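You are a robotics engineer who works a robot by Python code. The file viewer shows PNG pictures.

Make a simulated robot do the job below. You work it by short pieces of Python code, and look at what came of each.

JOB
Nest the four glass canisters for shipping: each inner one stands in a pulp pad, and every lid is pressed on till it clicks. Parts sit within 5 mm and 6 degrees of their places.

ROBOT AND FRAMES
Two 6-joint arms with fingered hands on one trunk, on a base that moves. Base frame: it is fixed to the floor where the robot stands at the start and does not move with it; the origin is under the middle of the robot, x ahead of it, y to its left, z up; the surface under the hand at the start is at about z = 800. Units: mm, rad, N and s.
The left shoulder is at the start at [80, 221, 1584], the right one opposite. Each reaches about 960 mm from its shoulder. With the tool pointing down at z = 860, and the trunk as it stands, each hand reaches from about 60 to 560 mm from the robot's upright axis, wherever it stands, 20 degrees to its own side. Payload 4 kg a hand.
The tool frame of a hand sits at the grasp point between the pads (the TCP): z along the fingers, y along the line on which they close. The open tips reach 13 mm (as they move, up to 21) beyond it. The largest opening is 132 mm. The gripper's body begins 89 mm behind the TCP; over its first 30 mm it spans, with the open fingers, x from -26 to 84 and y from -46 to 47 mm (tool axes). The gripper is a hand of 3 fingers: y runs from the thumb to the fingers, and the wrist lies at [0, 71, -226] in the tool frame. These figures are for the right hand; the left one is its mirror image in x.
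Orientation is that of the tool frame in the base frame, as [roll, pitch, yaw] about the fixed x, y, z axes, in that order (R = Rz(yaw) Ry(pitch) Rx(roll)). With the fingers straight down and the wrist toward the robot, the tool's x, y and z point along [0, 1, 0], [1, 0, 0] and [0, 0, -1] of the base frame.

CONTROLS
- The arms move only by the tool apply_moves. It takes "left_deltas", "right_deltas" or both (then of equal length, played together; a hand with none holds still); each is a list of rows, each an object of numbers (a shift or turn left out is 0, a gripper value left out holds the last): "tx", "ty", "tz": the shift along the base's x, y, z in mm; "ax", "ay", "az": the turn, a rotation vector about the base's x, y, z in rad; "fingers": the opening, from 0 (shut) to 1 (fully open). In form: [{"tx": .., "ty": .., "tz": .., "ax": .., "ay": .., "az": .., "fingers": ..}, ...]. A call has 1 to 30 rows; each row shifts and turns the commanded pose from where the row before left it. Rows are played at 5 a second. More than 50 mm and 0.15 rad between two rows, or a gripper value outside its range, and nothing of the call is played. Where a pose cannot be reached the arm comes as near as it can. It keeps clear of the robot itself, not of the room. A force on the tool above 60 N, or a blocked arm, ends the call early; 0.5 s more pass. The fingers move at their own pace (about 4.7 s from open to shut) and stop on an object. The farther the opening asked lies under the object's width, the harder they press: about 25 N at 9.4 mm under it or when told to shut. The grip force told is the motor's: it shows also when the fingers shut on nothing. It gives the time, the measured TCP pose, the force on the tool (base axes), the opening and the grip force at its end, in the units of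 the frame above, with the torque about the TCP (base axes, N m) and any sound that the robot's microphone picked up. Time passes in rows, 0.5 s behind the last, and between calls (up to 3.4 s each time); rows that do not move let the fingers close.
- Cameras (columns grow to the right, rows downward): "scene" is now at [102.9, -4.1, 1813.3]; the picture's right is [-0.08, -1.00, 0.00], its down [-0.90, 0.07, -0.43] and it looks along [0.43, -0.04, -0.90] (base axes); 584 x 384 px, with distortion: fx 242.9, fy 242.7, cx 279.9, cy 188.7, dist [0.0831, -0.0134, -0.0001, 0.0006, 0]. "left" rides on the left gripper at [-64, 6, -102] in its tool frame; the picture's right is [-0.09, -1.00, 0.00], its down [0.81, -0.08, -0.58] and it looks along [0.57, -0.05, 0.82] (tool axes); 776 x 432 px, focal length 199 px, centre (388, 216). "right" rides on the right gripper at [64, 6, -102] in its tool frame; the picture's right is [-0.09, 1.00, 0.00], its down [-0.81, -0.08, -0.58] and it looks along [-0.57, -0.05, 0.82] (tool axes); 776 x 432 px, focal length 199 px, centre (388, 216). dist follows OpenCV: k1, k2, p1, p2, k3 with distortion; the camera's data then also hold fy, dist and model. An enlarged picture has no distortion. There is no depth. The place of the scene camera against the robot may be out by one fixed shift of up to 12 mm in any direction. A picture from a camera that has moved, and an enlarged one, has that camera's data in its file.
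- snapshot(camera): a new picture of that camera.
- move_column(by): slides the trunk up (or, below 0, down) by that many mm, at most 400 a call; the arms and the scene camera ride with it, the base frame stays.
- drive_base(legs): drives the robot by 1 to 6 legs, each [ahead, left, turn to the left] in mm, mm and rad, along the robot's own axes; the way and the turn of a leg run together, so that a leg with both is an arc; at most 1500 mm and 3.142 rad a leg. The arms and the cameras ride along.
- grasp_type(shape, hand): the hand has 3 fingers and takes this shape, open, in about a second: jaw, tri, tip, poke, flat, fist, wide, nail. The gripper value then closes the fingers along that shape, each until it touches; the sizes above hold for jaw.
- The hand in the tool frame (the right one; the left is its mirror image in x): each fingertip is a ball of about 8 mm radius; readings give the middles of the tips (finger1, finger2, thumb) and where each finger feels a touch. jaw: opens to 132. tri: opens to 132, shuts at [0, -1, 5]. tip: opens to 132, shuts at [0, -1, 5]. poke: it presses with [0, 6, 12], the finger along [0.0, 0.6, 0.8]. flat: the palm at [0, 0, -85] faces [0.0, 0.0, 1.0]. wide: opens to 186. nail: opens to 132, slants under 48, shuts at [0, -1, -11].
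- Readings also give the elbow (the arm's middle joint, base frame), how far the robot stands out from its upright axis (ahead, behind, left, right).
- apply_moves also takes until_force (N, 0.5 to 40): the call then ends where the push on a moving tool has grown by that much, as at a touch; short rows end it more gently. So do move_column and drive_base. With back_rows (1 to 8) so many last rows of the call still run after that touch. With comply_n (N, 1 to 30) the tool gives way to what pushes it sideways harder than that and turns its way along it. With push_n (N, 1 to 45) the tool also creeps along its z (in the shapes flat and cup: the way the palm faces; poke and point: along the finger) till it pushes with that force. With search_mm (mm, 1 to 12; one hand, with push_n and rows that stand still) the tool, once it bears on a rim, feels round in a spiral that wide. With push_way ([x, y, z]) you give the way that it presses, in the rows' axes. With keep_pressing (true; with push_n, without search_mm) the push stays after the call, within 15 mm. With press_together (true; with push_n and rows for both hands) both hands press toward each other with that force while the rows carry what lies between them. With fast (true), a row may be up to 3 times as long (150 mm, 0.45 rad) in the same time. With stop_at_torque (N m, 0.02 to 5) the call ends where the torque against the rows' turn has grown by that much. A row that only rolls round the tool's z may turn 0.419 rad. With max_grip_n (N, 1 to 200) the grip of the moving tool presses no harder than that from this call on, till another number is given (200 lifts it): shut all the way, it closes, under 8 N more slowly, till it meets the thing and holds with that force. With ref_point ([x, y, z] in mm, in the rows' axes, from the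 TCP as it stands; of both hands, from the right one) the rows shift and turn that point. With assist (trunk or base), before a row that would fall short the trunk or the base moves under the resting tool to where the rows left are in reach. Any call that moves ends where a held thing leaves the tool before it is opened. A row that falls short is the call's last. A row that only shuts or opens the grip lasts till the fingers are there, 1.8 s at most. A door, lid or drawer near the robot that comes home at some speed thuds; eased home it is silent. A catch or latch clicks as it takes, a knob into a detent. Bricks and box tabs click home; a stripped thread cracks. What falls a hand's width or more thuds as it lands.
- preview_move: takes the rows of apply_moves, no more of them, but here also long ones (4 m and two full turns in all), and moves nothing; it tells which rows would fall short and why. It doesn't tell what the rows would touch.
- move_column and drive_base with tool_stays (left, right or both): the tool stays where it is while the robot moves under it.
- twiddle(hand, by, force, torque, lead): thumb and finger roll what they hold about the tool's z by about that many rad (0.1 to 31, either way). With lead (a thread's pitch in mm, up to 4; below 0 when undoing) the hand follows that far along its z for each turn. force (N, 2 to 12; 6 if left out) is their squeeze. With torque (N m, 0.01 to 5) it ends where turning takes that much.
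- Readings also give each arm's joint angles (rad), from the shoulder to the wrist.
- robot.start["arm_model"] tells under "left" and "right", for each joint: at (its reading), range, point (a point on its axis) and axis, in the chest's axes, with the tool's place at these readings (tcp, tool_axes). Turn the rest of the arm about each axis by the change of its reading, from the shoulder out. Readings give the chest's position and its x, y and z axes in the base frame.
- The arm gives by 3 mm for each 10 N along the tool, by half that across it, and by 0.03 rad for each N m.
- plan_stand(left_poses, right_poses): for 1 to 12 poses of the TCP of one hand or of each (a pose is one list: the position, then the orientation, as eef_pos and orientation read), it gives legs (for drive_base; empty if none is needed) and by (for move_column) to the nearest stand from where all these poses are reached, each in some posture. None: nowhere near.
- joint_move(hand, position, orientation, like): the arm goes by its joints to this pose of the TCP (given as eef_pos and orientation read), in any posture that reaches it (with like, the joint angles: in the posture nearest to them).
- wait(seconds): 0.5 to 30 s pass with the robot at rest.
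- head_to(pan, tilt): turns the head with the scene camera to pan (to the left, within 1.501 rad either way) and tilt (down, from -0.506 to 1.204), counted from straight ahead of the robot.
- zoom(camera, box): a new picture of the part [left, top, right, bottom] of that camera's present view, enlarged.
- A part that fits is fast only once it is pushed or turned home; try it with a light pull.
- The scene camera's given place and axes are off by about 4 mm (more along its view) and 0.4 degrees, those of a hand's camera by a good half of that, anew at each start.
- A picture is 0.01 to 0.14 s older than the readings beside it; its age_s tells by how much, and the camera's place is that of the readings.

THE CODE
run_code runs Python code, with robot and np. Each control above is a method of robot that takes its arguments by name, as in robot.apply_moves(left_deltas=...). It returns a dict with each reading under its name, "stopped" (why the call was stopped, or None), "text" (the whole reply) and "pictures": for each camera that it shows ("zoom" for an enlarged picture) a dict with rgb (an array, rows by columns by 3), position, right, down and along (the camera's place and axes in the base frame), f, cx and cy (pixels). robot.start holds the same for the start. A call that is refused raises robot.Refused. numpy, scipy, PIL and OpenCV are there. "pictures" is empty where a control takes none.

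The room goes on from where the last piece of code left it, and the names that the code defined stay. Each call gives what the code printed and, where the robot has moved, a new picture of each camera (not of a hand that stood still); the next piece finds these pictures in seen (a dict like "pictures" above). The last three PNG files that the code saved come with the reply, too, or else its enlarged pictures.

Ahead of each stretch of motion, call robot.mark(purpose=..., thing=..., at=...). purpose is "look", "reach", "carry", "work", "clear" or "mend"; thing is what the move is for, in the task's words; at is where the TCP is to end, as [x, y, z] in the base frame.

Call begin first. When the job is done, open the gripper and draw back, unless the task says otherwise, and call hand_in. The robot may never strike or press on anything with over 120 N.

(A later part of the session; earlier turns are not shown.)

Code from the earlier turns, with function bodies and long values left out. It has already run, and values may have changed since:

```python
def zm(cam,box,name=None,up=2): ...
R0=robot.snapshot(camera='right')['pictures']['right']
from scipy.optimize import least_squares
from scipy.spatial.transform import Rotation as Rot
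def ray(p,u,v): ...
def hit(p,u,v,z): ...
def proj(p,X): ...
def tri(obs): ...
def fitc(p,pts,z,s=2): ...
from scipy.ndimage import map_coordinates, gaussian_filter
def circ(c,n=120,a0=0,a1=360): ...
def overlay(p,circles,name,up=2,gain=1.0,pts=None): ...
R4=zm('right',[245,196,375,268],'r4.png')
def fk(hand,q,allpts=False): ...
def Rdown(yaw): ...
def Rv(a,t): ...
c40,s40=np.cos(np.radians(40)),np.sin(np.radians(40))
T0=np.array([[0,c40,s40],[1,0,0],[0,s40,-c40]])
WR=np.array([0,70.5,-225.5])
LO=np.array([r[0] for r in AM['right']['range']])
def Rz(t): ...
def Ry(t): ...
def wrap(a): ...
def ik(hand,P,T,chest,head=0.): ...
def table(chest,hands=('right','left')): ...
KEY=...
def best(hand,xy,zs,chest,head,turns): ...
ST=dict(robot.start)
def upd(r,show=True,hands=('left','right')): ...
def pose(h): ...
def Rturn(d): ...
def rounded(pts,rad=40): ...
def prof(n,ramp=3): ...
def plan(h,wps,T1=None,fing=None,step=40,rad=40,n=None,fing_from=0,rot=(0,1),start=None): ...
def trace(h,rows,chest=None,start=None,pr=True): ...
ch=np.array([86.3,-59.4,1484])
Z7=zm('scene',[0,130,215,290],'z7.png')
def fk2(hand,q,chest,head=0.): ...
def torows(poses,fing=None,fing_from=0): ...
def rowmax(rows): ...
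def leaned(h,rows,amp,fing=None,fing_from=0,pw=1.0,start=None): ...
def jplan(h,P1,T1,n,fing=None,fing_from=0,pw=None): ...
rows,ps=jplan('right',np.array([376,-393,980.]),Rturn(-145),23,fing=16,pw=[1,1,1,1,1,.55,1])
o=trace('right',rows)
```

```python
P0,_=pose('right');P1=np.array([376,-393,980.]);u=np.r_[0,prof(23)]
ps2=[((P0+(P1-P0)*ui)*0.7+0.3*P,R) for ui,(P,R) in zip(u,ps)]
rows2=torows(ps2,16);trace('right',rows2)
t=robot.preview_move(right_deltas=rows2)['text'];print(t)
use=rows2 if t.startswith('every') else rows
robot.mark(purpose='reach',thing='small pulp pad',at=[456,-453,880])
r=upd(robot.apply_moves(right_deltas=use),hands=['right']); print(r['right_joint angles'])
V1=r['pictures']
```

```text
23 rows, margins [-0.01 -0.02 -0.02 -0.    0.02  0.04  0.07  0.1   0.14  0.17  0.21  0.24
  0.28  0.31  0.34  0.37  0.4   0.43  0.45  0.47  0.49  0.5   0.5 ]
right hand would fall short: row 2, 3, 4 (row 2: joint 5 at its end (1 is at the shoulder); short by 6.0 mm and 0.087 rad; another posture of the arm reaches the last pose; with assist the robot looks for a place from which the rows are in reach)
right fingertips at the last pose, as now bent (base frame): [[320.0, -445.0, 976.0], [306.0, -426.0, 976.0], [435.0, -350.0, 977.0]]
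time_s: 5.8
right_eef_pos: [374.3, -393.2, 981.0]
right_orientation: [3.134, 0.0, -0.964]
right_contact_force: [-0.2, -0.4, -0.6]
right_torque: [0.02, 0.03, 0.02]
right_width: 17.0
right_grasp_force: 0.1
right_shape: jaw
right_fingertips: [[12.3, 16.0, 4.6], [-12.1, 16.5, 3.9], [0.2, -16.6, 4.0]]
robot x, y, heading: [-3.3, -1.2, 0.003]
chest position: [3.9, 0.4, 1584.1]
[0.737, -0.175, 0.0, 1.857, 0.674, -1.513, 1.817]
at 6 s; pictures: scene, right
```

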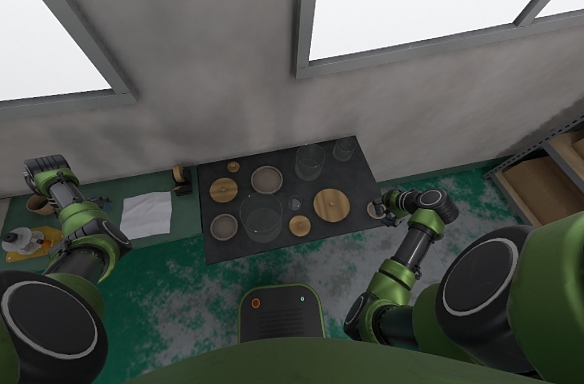

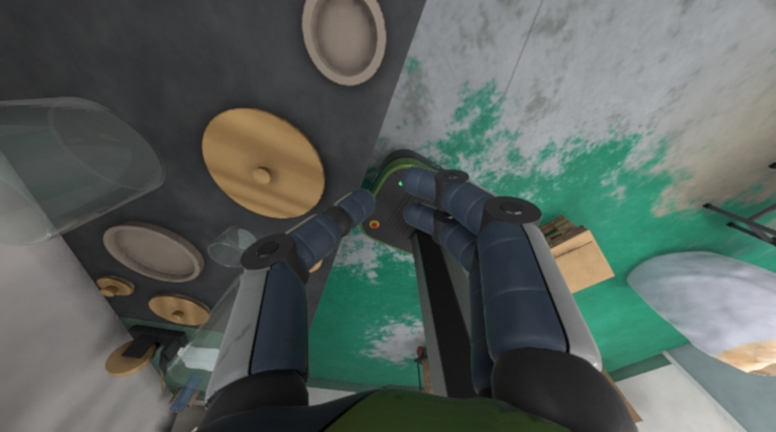

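```python
def intool(p,h):
    P,R=pose(h); q=dict(p); q['position']=R.T@(np.array(p['position'])-P)
    for k in ('right','down','along'): q[k]=R.T@np.array(p[k])
    return q
F1=zm('right',[225,130,565,320],'f1.png'); F1t=intool(F1,'right')
S1=zm('scene',[360,175,458,239],'s1.png'); S1t=intool(S1,'right')
S2=zm('scene',[280,125,378,189],'s2.png')
RA=zm('right',[180,0,420,135]);RB=zm('right',[150,95,390,230])
print(F1t['position'],F1t['along'])
```

```text
[  63.05494336    6.57642598 -103.55305277] [-0.57376795 -0.05366299  0.81721611]
at 6 s; pictures: f1.png, s1.png, s2.png
```

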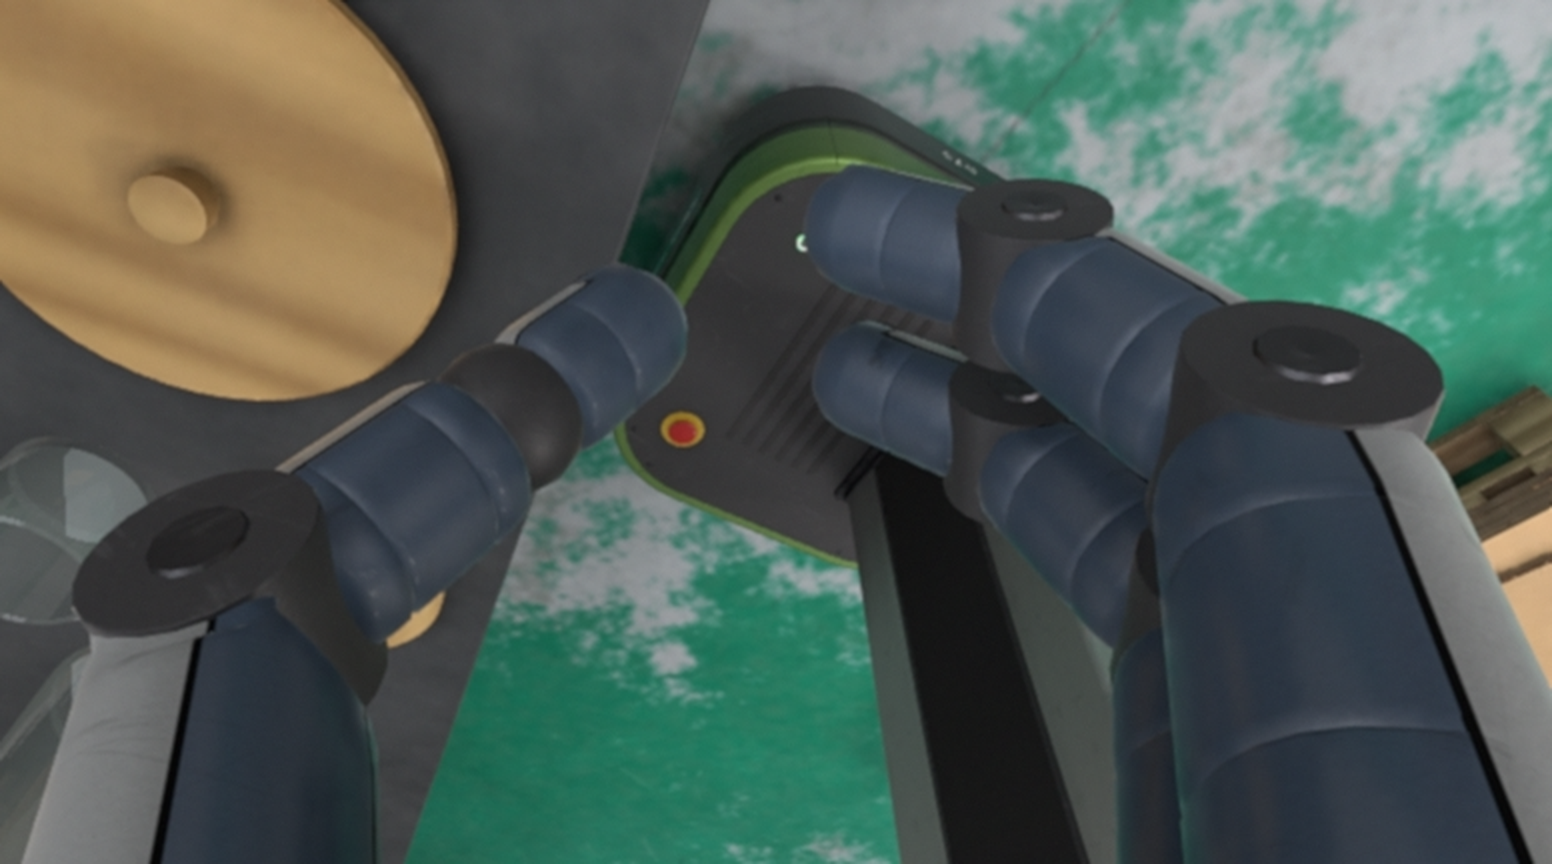

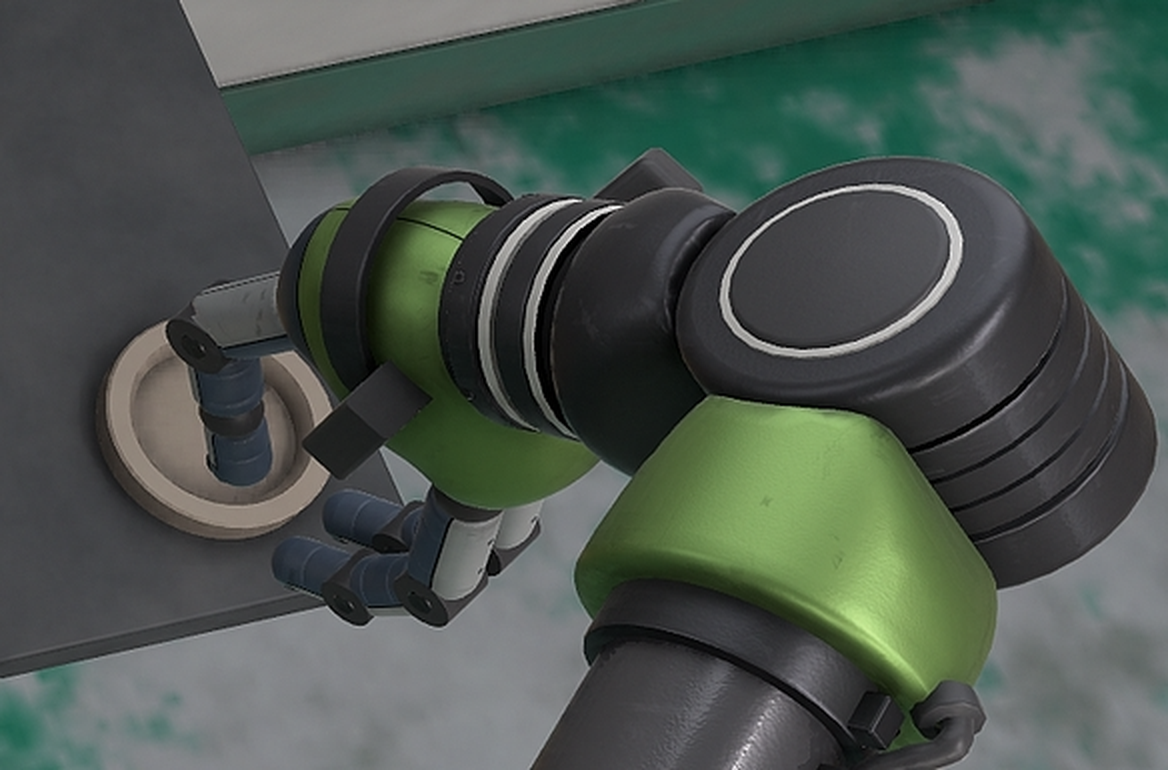

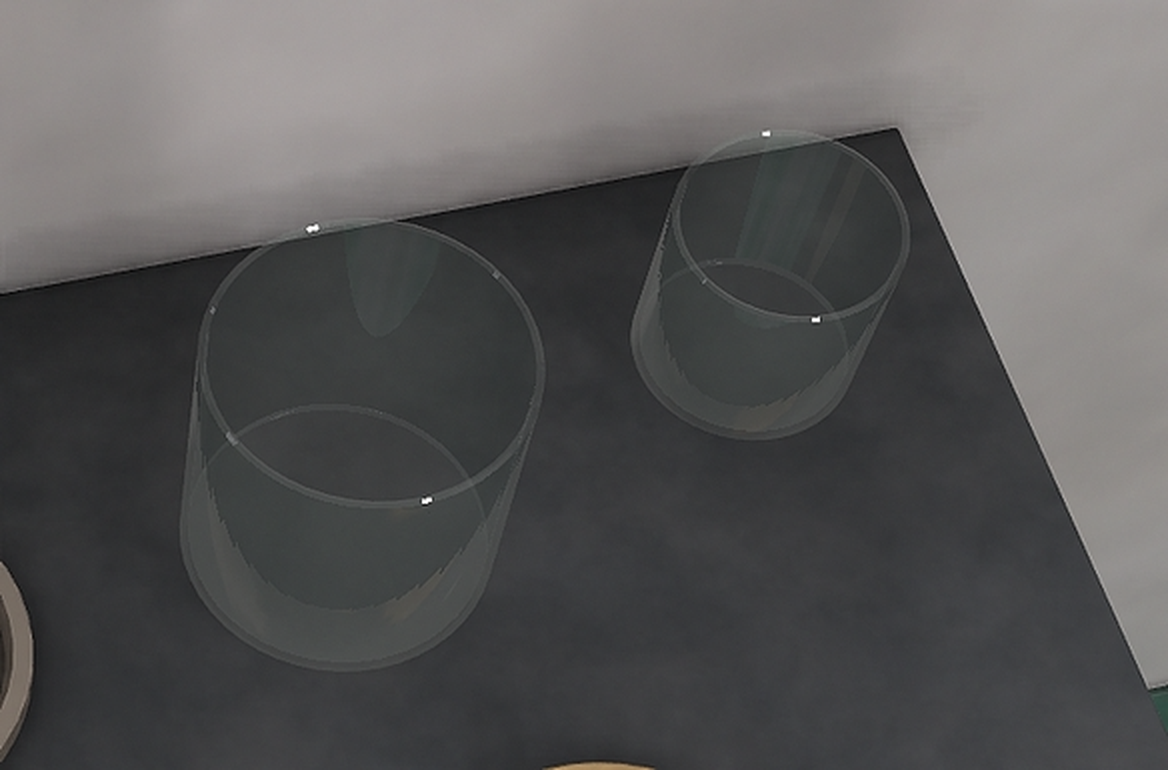

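```python
def hitx(p,u,v,x):
    o,d=ray(p,u,v); return np.round(o+d*(x-o[0])/d[0],1)
print('tips proj',proj(F1t,np.array(ST['right_fingertips']))*2)
for x in (20,21,22,23):
    print(x,'f1 DIP',hitx(F1t,1035/2,209/2,x),'PIP',hitx(F1t,1310/2,360/2,x),'PIP outer',hitx(F1t,1443/2,385/2,x),'thumb IP',hitx(F1t,198/2,549/2,x-11),hitx(F1t,74/2,590/2,x-11), 'f2 DIP',hitx(F1t,1015/2,392/2,x-24))
print('thumb ball',hitx(F1t,508/2,417/2,0),'thumb tip',hitx(F1t,625/2,325/2,0),'f1 tip',hitx(F1t,870/2,230/2,12))
# open hand at the start
Ps=np.array(robot.start['right_eef_pos']);Rs=Rot.from_euler('xyz',robot.start['right_orientation']).as_matrix()
R0t=dict(R0);R0t['position']=Rs.T@(R0['position']-Ps)
for k in ('right','down','along'): R0t[k]=Rs.T@R0[k]
print('open: f1 DIP',hitx(R0t,1084/2,350/2,21),'PIP',hitx(R0t,1140/2,436/2,22),'thumb IP',hitx(R0t,462/2,528/2,11))
for z in (880,885,890): print('C top',z,fitc(S2,[(672,212),(780,129),(911,235),(805,322),(705,155),(870,160),(703,283),(885,293)],z))
print('C bot',fitc(S2,[(631,340),(660,402),(710,432),(765,440),(820,420),(845,390)],800))
```

```text
tips proj [[853.68420768 222.75616155]
 [861.49500741 380.547855  ]
 [619.65867344 325.15560933]]
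20 f1 DIP [ 20.   34.1 -12.2] PIP [ 20.   47.3 -43.8] PIP outer [ 20.   54.7 -48.2] thumb IP [  9.  -48.  -44.9] [  9.  -57.1 -49.1] f2 DIP [ -4.   33.7 -12.6]
21 f1 DIP [ 21.   33.4 -14.3] PIP [ 21.   46.4 -45.2] PIP outer [ 21.   53.6 -49.5] thumb IP [ 10. -47. -46.] [ 10.  -56.  -50.1] f2 DIP [ -3.   33.3 -14. ]
22 f1 DIP [ 22.   32.8 -16.4] PIP [ 22.   45.4 -46.6] PIP outer [ 22.   52.5 -50.8] thumb IP [ 11.  -46.  -47.1] [ 11.  -54.8 -51.1] f2 DIP [ -2.   32.9 -15.3]
23 f1 DIP [ 23.   32.2 -18.6] PIP [ 23.   44.5 -48. ] PIP outer [ 23.   51.4 -52.1] thumb IP [ 12.  -45.  -48.2] [ 12.  -53.6 -52.1] f2 DIP [ -1.   32.5 -16.7]
thumb ball [ -0.  -28.1 -15.5] thumb tip [  0.  -15.9   4.3] f1 tip [12.  17.9  2.7]
open: f1 DIP [ 21.   71.6 -19.1] PIP [ 22.   59.5 -52.2] thumb IP [ 11.  -59.5 -51.2]
C top 880 [ 7.559e+02 -3.674e+02  9.140e+01  5.000e-01]
C top 885 [ 7.524e+02 -3.654e+02  9.090e+01  5.000e-01]
C top 890 [ 7.489e+02 -3.635e+02  9.050e+01  5.000e-01]
C bot [ 7.534e+02 -3.659e+02  9.070e+01  2.000e-01]
at 6 s; pictures: none, as the robot has not moved
```

```python
robot.mark(purpose='reach',thing='small pulp pad',at=[456,-453,880])
r=upd(robot.drive_base(legs=[[81,-60,0]]))
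if not r['stopped']:
    r=upd(robot.move_column(by=-100))
```

```text
time_s: 7.8
left_eef_pos: [523.5, 531.7, 986.3]
left_orientation: [3.141, 0.002, 1.57]
left_contact_force: [-0.1, 0.2, -0.7]
left_torque: [-0.02, -0.02, -0.02]
left_width: 131.9
left_grasp_force: 0.1
left_shape: jaw
left_fingertips: [[-11.2, 73.7, 5.3], [12.2, 73.5, 5.5], [0.2, -75.0, 4.3]]
right_eef_pos: [453.0, -454.5, 982.1]
right_orientation: [3.136, -0.002, -0.967]
right_contact_force: [-0.4, 0.5, -1.0]
right_torque: [-0.02, -0.04, -0.02]
right_width: 17.0
right_grasp_force: 0.0
right_shape: jaw
right_fingertips: [[12.3, 16.0, 4.6], [-12.1, 16.5, 3.9], [0.2, -16.6, 4.0]]
robot x, y, heading: [82.6, -64.3, -0.002]
chest position: [83.5, -59.2, 1583.9]
time_s: 9.4
left_eef_pos: [524.4, 531.7, 886.8]
left_orientation: [-3.14, 0.002, 1.57]
left_contact_force: [0.1, -0.4, -0.2]
left_torque: [0.02, 0.01, -0.05]
left_width: 131.9
left_grasp_force: 0.0
left_shape: jaw
left_fingertips: [[-11.2, 73.7, 5.3], [12.2, 73.5, 5.5], [0.2, -75.0, 4.3]]
right_eef_pos: [454.7, -456.4, 882.7]
right_orientation: [3.134, 0.001, -0.965]
right_contact_force: [-0.4, 0.6, -0.3]
right_torque: [-0.02, -0.02, 0.01]
right_width: 17.0
right_grasp_force: 0.0
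right_shape: jaw
right_fingertips: [[12.3, 16.0, 4.6], [-12.1, 16.5, 3.9], [0.2, -16.6, 4.0]]
robot x, y, heading: [82.6, -64.3, -0.002]
chest position: [84.4, -60.3, 1483.1]
at 9 s; pictures: scene, right, left
```

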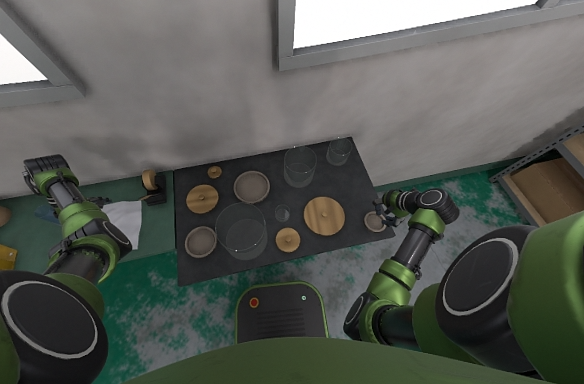

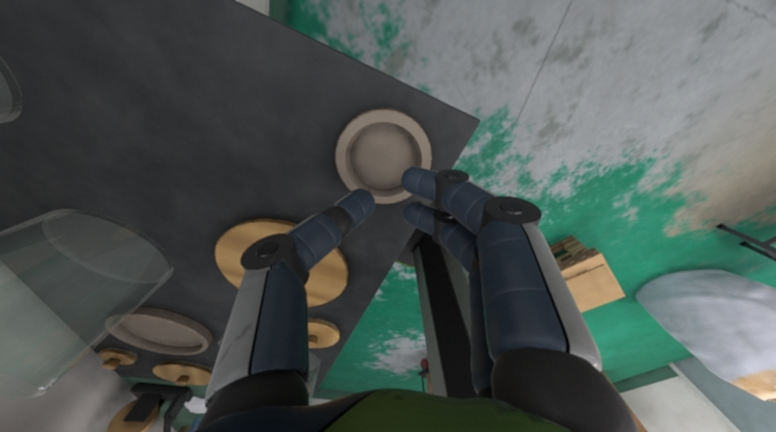

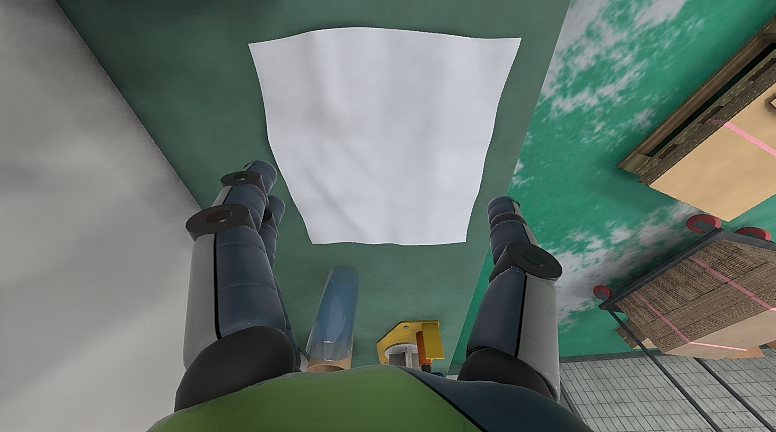

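```python
def edges(p,c,pol,w=5,n=120,a0=0,a1=360,thr=1.5,chan=None,sig=0.8):
    g=p['rgb'].astype(float); g=g.mean(2) if chan is None else g@np.array(chan); g=gaussian_filter(g,sig)
    X=circ(c,n,a0,a1); Xo=circ([c[0],c[1],c[2],c[3]+.5],n,a0,a1); Xt=circ(c,n,a0+.2,a1+.2)
    ok=(X-p['position'])@p['along']>10
    U=proj(p,X);Tn=proj(p,Xt)-U;N=np.c_[Tn[:,1],-Tn[:,0]];N/=np.linalg.norm(N,axis=1)[:,None];N*=np.sign(((proj(p,Xo)-U)*N).sum(1))[:,None]
    s=np.arange(-w,w+.01,.25);out=[];H,W=g.shape
    for u,nn,k in zip(U,N,ok):
        if not k or not(w+1<u[0]<W-w-1 and w+1<u[1]<H-w-1): continue
        tt=np.array([-nn[1],nn[0]]);v=0
        for o in (-1.5,0,1.5):
            q=u+tt*o+s[:,None]*nn-.5; v=v+map_coordinates(g,[q[:,1],q[:,0]],order=1)/3
        d=gaussian_filter(np.gradient(v,.25),2); d=np.abs(d) if pol==0 else d*pol
        i=np.argmax(d)
        if d[i]>thr and 0<i<len(s)-1: out.append(u+s[i]*nn)
    return np.array(out).reshape(-1,2)
def hits(p,pts,z):
    D=p['along']+np.outer((pts[:,0]-p['cx'])/p['f'],p['right'])+np.outer((pts[:,1]-p['cy'])/p['f'],p['down'])
    return p['position']+D*((z-p['position'][2])/D[:,2])[:,None]
def refine(p,c,pol,ws=(8,4,2),free='xyr',ret=False,**k):
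    c=np.array(c,float);idx=['xyzr'.index(a) for a in free]
    for w in ws:
        pts=edges(p,c,pol,w=w,**k)
        def f(x):
            d=c.copy();d[idx]=x;return np.linalg.norm(hits(p,pts,d[2])[:,:2]-d[:2],axis=1)-d[3]
        r=least_squares(f,c[idx],loss='cauchy',f_scale=.25);c[idx]=r.x
    info=(len(pts),round(float(np.median(np.abs(r.fun))),2))
    return (c,pts[np.abs(r.fun)<.5],info) if ret else (np.round(c,1),info)
def zat(cam,c,margin=1.25,name=None,extra=None):
    p=robot.snapshot(camera=cam)['pictures'][cam]; X=circ(c,36)
    if extra is not None: X=np.r_[X,circ(extra,36)]
    X=X[(X-p['position'])@p['along']>10];U=proj(p,X);H,W=p['rgb'].shape[:2]
    if 'dist' in p:
        d=(U-[p['cx'],p['cy']])/p['f'];r2=(d**2).sum(1);U=[p['cx'],p['cy']]+d*p['f']*(1+p['dist'][0]*r2+p['dist'][1]*r2**2)[:,None]
    lo=np.clip(U.min(0),0,[W,H]);hi=np.clip(U.max(0),0,[W,H]);m=(lo+hi)/2
    hh=min(H/2,max((hi-lo)[1]/2*margin,(hi-lo)[0]/2*margin*H/W,H/12));hw=hh*W/H
    m=np.clip(m,[hw,hh],[W-hw,H-hh])
    return zm(cam,[int(round(m[0]-hw)),int(round(m[1]-hh)),int(round(m[0]+hw)),int(round(m[1]+hh))],name)
pS=zat('right',[456,-454,817,41],name='ps.png')
for z in (812,815,818,821):
    print(z,'now',refine(pS,[456,-454,z,33],+1,ws=(14,8,4,2)),'start',refine(R4,[455.3+(z-815)*.6,-455.8+(z-815)*.8,z,33],+1),'mid',refine(RA,[456,-454,z,33],+1,ws=(10,5,2)))
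SC=dict(A=[420,38,968,78.5],B=[679,-187,924,62.5],C=[753,-366,884,45.5],D=[503,-103,842,29],pS=[444,-452,817,33],pM=[422,205,817,49.3],pL=[632,12,817,65.5],lA=[482,-263,819,78],lB=[594,209,819,62],lC=[399,-114,819,45.5],lD=[712,165,819,29])
SP={}
for k,c in SC.items():
    SP[k]=zat('scene',c,extra=[c[0],c[1],800,c[3]]); print(k,refine(SP[k],c,+1 if k[0]=='p' else -1,ws=(8,5,2),thr=1))
overlay(SP['A'],[refine(SP['A'],SC['A'],-1,thr=1)[0]],'a.png')
overlay(SP['C'],[refine(SP['C'],SC['C'],-1,thr=1)[0]],'c.png')
```

```text
812 now (array([ 457.9, -455.1,  812. ,   34.2]), (96, 0.02)) start (array([ 453.7, -458.3,  812. ,   33.9]), (119, 0.03)) mid (array([ 458.9, -455.9,  812. ,   33.9]), (92, 0.02))
815 now (array([ 458.4, -456.1,  815. ,   33.6]), (96, 0.01)) start (array([ 455.4, -455.9,  815. ,   33.6]), (119, 0.04)) mid (array([ 458.3, -455.9,  815. ,   33.5]), (92, 0.02))
818 now (array([ 458.9, -457.1,  818. ,   33. ]), (96, 0.02)) start (array([ 457.2, -453.5,  818. ,   33.2]), (119, 0.04)) mid (array([ 457.7, -455.8,  818. ,   33.1]), (92, 0.02))
821 now (array([ 459.4, -458. ,  821. ,   32.4]), (96, 0.01)) start (array([ 459. , -451.1,  821. ,   32.8]), (119, 0.03)) mid (array([ 457.1, -455.7,  821. ,   32.7]), (92, 0.02))
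A (array([421.7,  38.5, 968. ,  78.9]), (108, 0.01))
B (array([ 679.6, -187.7,  924. ,   62.5]), (111, 0.01))
C (array([ 754. , -366. ,  884. ,   45.7]), (94, 0.01))
D (array([ 503.9, -104.4,  842. ,   28.8]), (108, 0.01))
pS (array([ 444.9, -452.8,  817. ,   32.7]), (100, 0.03))
pM (array([422.9, 203.8, 817. ,  49.5]), (120, 0.01))
pL (array([633.2,  11.5, 817. ,  66.2]), (106, 0.01))
lA (array([ 483.5, -264. ,  819. ,   78.7]), (117, 0.13))
lB (array([594.5, 207.8, 819. ,  61.7]), (114, 0.17))
lC (array([ 400.3, -114.9,  819. ,   45.4]), (120, 0.13))
lD (array([713.1, 164.5, 819. ,  28.4]), (120, 0.05))
at 9 s; pictures: ps.png, a.png, c.png
```

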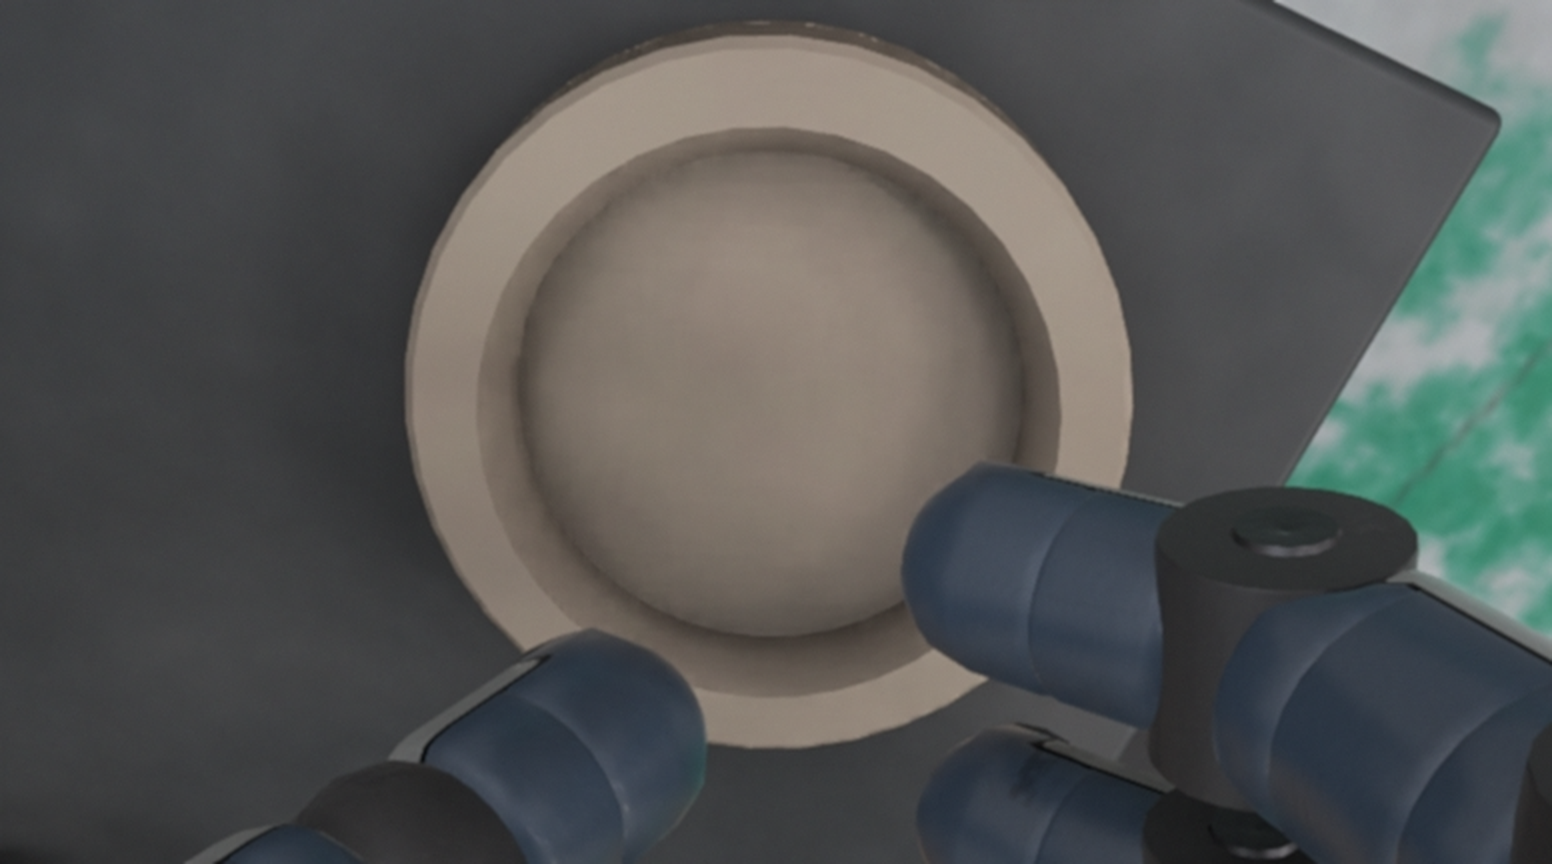

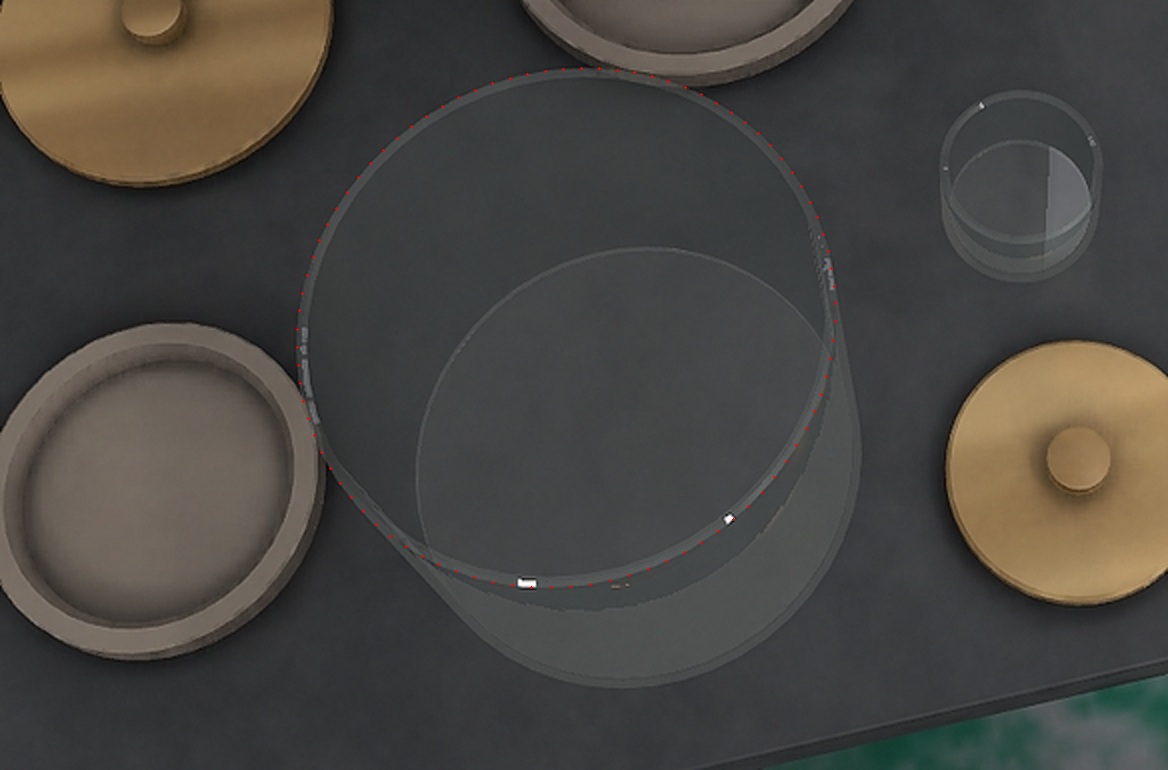

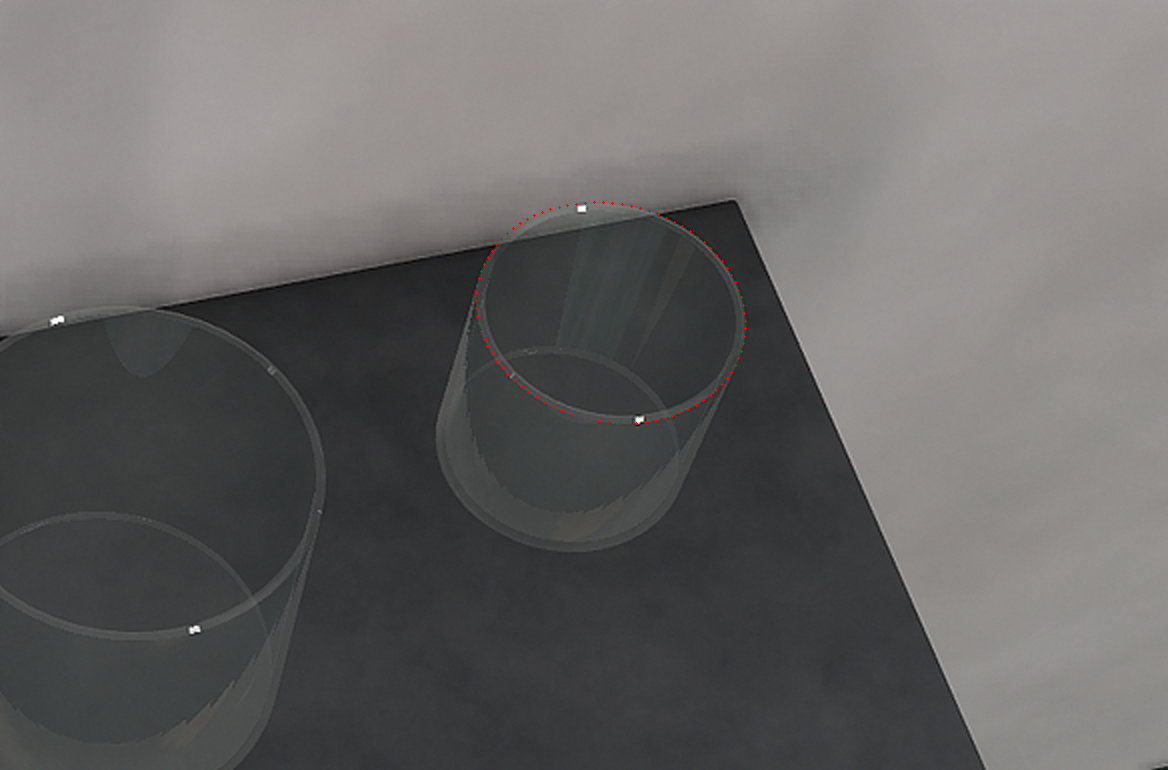

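```python
def autolean(h,rows,fing=None,fing_from=0,mg=0.14,first=(.05,.09,.12)):
    P0,R0_=pose(h);o=trace(h,rows,pr=False);ch=np.array(ST['chest position']);hd=ST['robot x, y, heading'][2];L=[]
    for i,(P,R,q,m) in enumerate(o):
        want=first[i] if i<len(first) else mg;Rn=R
        for it in range(30):
            q,m=ik(h,P,Rn,ch,hd)
            if q is None: break
            d=want-(q[5]-LO[5])
            if d<1e-3: break
            _,_,E,W=fk2(h,q,ch,hd);fa=(W-E)/np.linalg.norm(W-E);la=Rn@np.array([0,-s40,c40]);ax=np.cross(la,fa);ax[2]=0
            Rn=Rv(ax,d*.7)@Rn
        L.append(Rot.from_matrix(Rn@R.T).as_rotvec())
    L=np.array(L);print('lean deg',np.round(np.degrees(np.linalg.norm(L,axis=1))))
    return torows([(P0,R0_)]+[(x[0],Rot.from_rotvec(l).as_matrix()@x[1]) for x,l in zip(o,L)],fing,fing_from)
print('tape',hit(Z7,880/2,315/2,800),hit(Z7,950/2,308/2,800),hit(Z7,880/2,168/2,900),'blue',hit(Z7,555/2,375/2,800))
rows=autolean('left',plan('left',[(470,400,890),(434,203,880)],Rturn(135),n=22,rad=150))
o=trace('left',rows);print(rowmax(rows))
print(robot.preview_move(left_deltas=rows)['text'])
```

```text
tape [592.93152192 418.60388186 800.        ] [594.85219937 353.91260511 800.        ] [690.37787456 390.98347156 900.        ] blue [556.43917224 708.31210726 800.        ]
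lean deg [ 7. 16. 22. 27. 29. 31. 31. 31. 30. 29. 27. 24. 20. 16. 10.  3.  0.  0.
  0.  0.  0.  0.]
22 rows, margins [0.05 0.09 0.12 0.14 0.14 0.14 0.14 0.14 0.14 0.14 0.14 0.14 0.14 0.14
 0.14 0.14 0.2  0.31 0.43 0.54 0.56 0.55]
(np.float64(17.8), np.float64(0.17))
every row is in reach
left fingertips at the last pose, as now bent (base frame): [[389.0, 262.0, 875.0], [372.0, 245.0, 875.0], [486.0, 148.0, 876.0]]
at 9 s; pictures: scene
```

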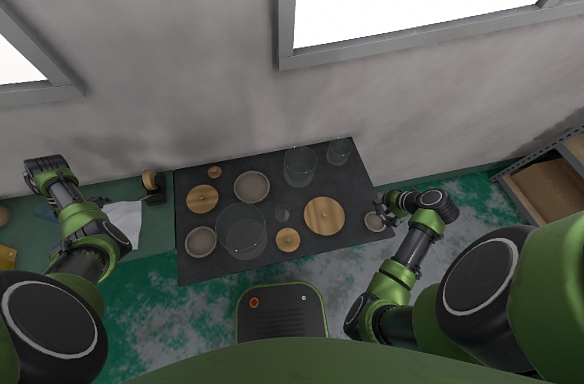

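```python
from scipy.spatial.transform import Slerp
from scipy.ndimage import gaussian_filter1d, maximum_filter1d
def dense(h,wps,T1=None,rad=40,rot=(0,1),N=80,lean=False,mg=0.14):
    P0,Ra=pose(h); C=rounded([P0]+list(wps),rad); s=np.r_[0,np.cumsum(np.linalg.norm(np.diff(C,axis=0),axis=1))]
    rv=np.zeros(3) if T1 is None else Rot.from_matrix(T1@Ra.T).as_rotvec()
    u=np.linspace(0,1,N);X=np.stack([np.interp(u*s[-1],s,C[:,k]) for k in range(3)],1);w=np.clip((u-rot[0])/(rot[1]-rot[0]),0,1)
    Rs=[Rot.from_rotvec(rv*x).as_matrix()@Ra for x in w]
    if lean:
        ch=np.array(ST['chest position']);hd=ST['robot x, y, heading'][2];L=[]
        m0=ik(h,P0,Ra,ch,hd)[0][5]-LO[5]; m1=ik(h,X[-1],Rs[-1],ch,hd)[0][5]-LO[5]
        for i,(P,R) in enumerate(zip(X,Rs)):
            want=min(mg,m0+.05*i,m1+.02*(N-1-i));Rn=R
            for it in range(40):
                q,m=ik(h,P,Rn,ch,hd)
                if q is None: break
                d=want-(q[5]-LO[5])
                if d<5e-4: break
                _,_,E,W=fk2(h,q,ch,hd);fa=(W-E)/np.linalg.norm(W-E);ax=np.cross(Rn@np.array([0,-s40,c40]),fa);ax[2]=0
                Rn=Rv(ax,d*.7)@Rn
            L.append(Rot.from_matrix(Rn@R.T).as_rotvec())
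        print('max lean deg',np.round(np.degrees(np.linalg.norm(L,axis=1)).max(),1))
        Rs=[Rot.from_rotvec(l).as_matrix()@R for l,R in zip(L,Rs)]
    return X,Rot.from_matrix(np.array(Rs))
def retime(XR,step=40,n=None,fing=None,fing_from=0,ramp=3):
    X,Rs=XR; d=np.maximum(np.linalg.norm(np.diff(X,axis=0),axis=1)/step,(Rs[1:]*Rs[:-1].inv()).magnitude()/.142)+1e-9; s=np.r_[0,np.cumsum(d)]
    k=2
    while np.diff(np.r_[0,prof(k,ramp)]).max()*s[-1]>1: k+=1
    k=max(k,n or 0); u=np.clip(np.r_[0,prof(k,ramp)]*s[-1],0,s[-1])
    P=np.stack([np.interp(u,s,X[:,j]) for j in range(3)],1);R=Slerp(s,Rs)(u).as_matrix()
    return torows(list(zip(P,R)),fing,fing_from)
rows=retime(dense('left',[(470,400,890),(434,202,880)],Rturn(135),rad=150,lean=True))
o=trace('left',rows);print(rowmax(rows))
t=robot.preview_move(left_deltas=rows)['text'];print(t)
if t.startswith('every'):
    robot.mark(purpose='reach',thing='middle pulp pad',at=[434,202,880])
    r=upd(robot.grasp_type(shape='flat',hand='left'),hands=['left'])
```

```text
max lean deg 31.2
23 rows, margins [0.03 0.04 0.09 0.14 0.14 0.14 0.14 0.14 0.14 0.14 0.14 0.14 0.14 0.14
 0.14 0.14 0.14 0.14 0.27 0.4  0.52 0.56 0.55]
(np.float64(20.5), np.float64(0.141))
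every row is in reach
left fingertips at the last pose, as now bent (base frame): [[389.0, 261.0, 876.0], [372.0, 244.0, 876.0], [486.0, 147.0, 877.0]]
time_s: 10.3
left_eef_pos: [523.9, 531.6, 886.4]
left_orientation: [-3.14, 0.002, 1.57]
left_contact_force: [0.1, 0.3, 0.4]
left_torque: [0.01, -0.01, -0.01]
left_width: 0.0
left_grasp_force: 0.1
left_shape: flat
left_fingertips: [[-11.6, 24.0, 15.8], [12.1, 23.6, 16.0], [-0.7, 22.1, 1.5]]
robot x, y, heading: [82.6, -64.3, -0.002]
chest position: [83.9, -60.4, 1483.5]
at 10 s; pictures: scene, left
```

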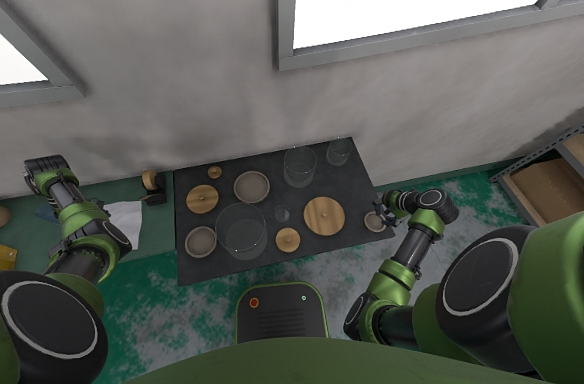

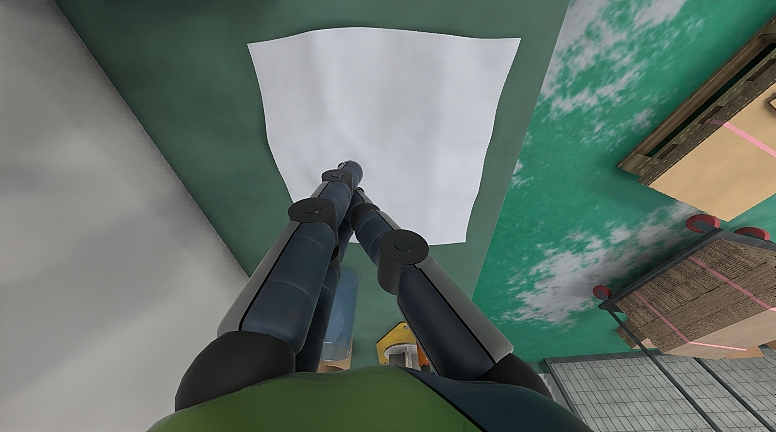

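```python
def padrows(rows,n,front=False):
    z=[dict(tx=0.) for _ in range(n-len(rows))]
    return z+rows if front else rows+z
r=upd(robot.grasp_type(shape='jaw',hand='left'),show=False)
L=retime(dense('left',[(470,400,895),(434,202,880)],Rturn(135),rad=150,lean=True),fing=50)
TR=Rturn(-145); tgt=np.array([458.3,-456.3,828])-2.6*TR[:,1]
Rr=retime(dense('right',[tgt+[0,0,25],tgt],TR),step=15,fing=13)
robot.mark(purpose='reach',thing='small pulp pad',at=[float(tgt[0]),float(tgt[1]),817])
r=upd(robot.apply_moves(left_deltas=L,right_deltas=padrows(Rr,len(L),True)))
pS=zat('right',[458,-456,816,41],name='ps.png')
for z in (813,816,819): print(z,refine(pS,[458.3,-456.3,z,33.3],+1,ws=(14,8,4,2)))
pM=zat('left',[434,202,816,58],name='pm.png')
for z in (813,816,819): print(z,refine(pM,[434,202,z,49.7],+1,ws=(20,12,6,2)))
```

```text
max lean deg 31.6
time_s: 17.1
left_eef_pos: [432.2, 198.8, 880.7]
left_orientation: [-3.14, -0.004, -2.355]
left_contact_force: [0.5, -1.0, -0.2]
left_torque: [-0.02, 0.01, 0.03]
left_width: 49.6
left_grasp_force: 0.0
left_shape: jaw
left_fingertips: [[-12.3, 32.2, 5.2], [12.0, 32.6, 5.7], [-1.0, -33.9, 3.7]]
right_eef_pos: [458.5, -455.0, 828.3]
right_orientation: [-3.141, -0.003, -0.957]
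right_contact_force: [-0.2, 0.4, -0.3]
right_torque: [-0.01, -0.02, 0.02]
right_width: 13.7
right_grasp_force: 0.1
right_shape: jaw
right_fingertips: [[12.3, 13.9, 5.2], [-11.5, 14.8, 4.6], [0.4, -16.2, 4.0]]
robot x, y, heading: [82.6, -64.3, -0.002]
chest position: [82.5, -63.2, 1483.4]
813 (array([ 455.1, -453.8,  813. ,   34.7]), (79, 0.01))
816 (array([ 456. , -455.2,  816. ,   33.8]), (79, 0.01))
819 (array([ 456.9, -456.6,  819. ,   32.9]), (79, 0.01))
813 (array([437.8, 208.9, 813. ,  50. ]), (112, 0.02))
816 (array([438.4, 209.7, 816. ,  49.1]), (112, 0.03))
819 (array([439.1, 210.4, 819. ,  48.2]), (112, 0.05))
at 17 s; pictures: scene, right, left, ps.png, pm.png
```

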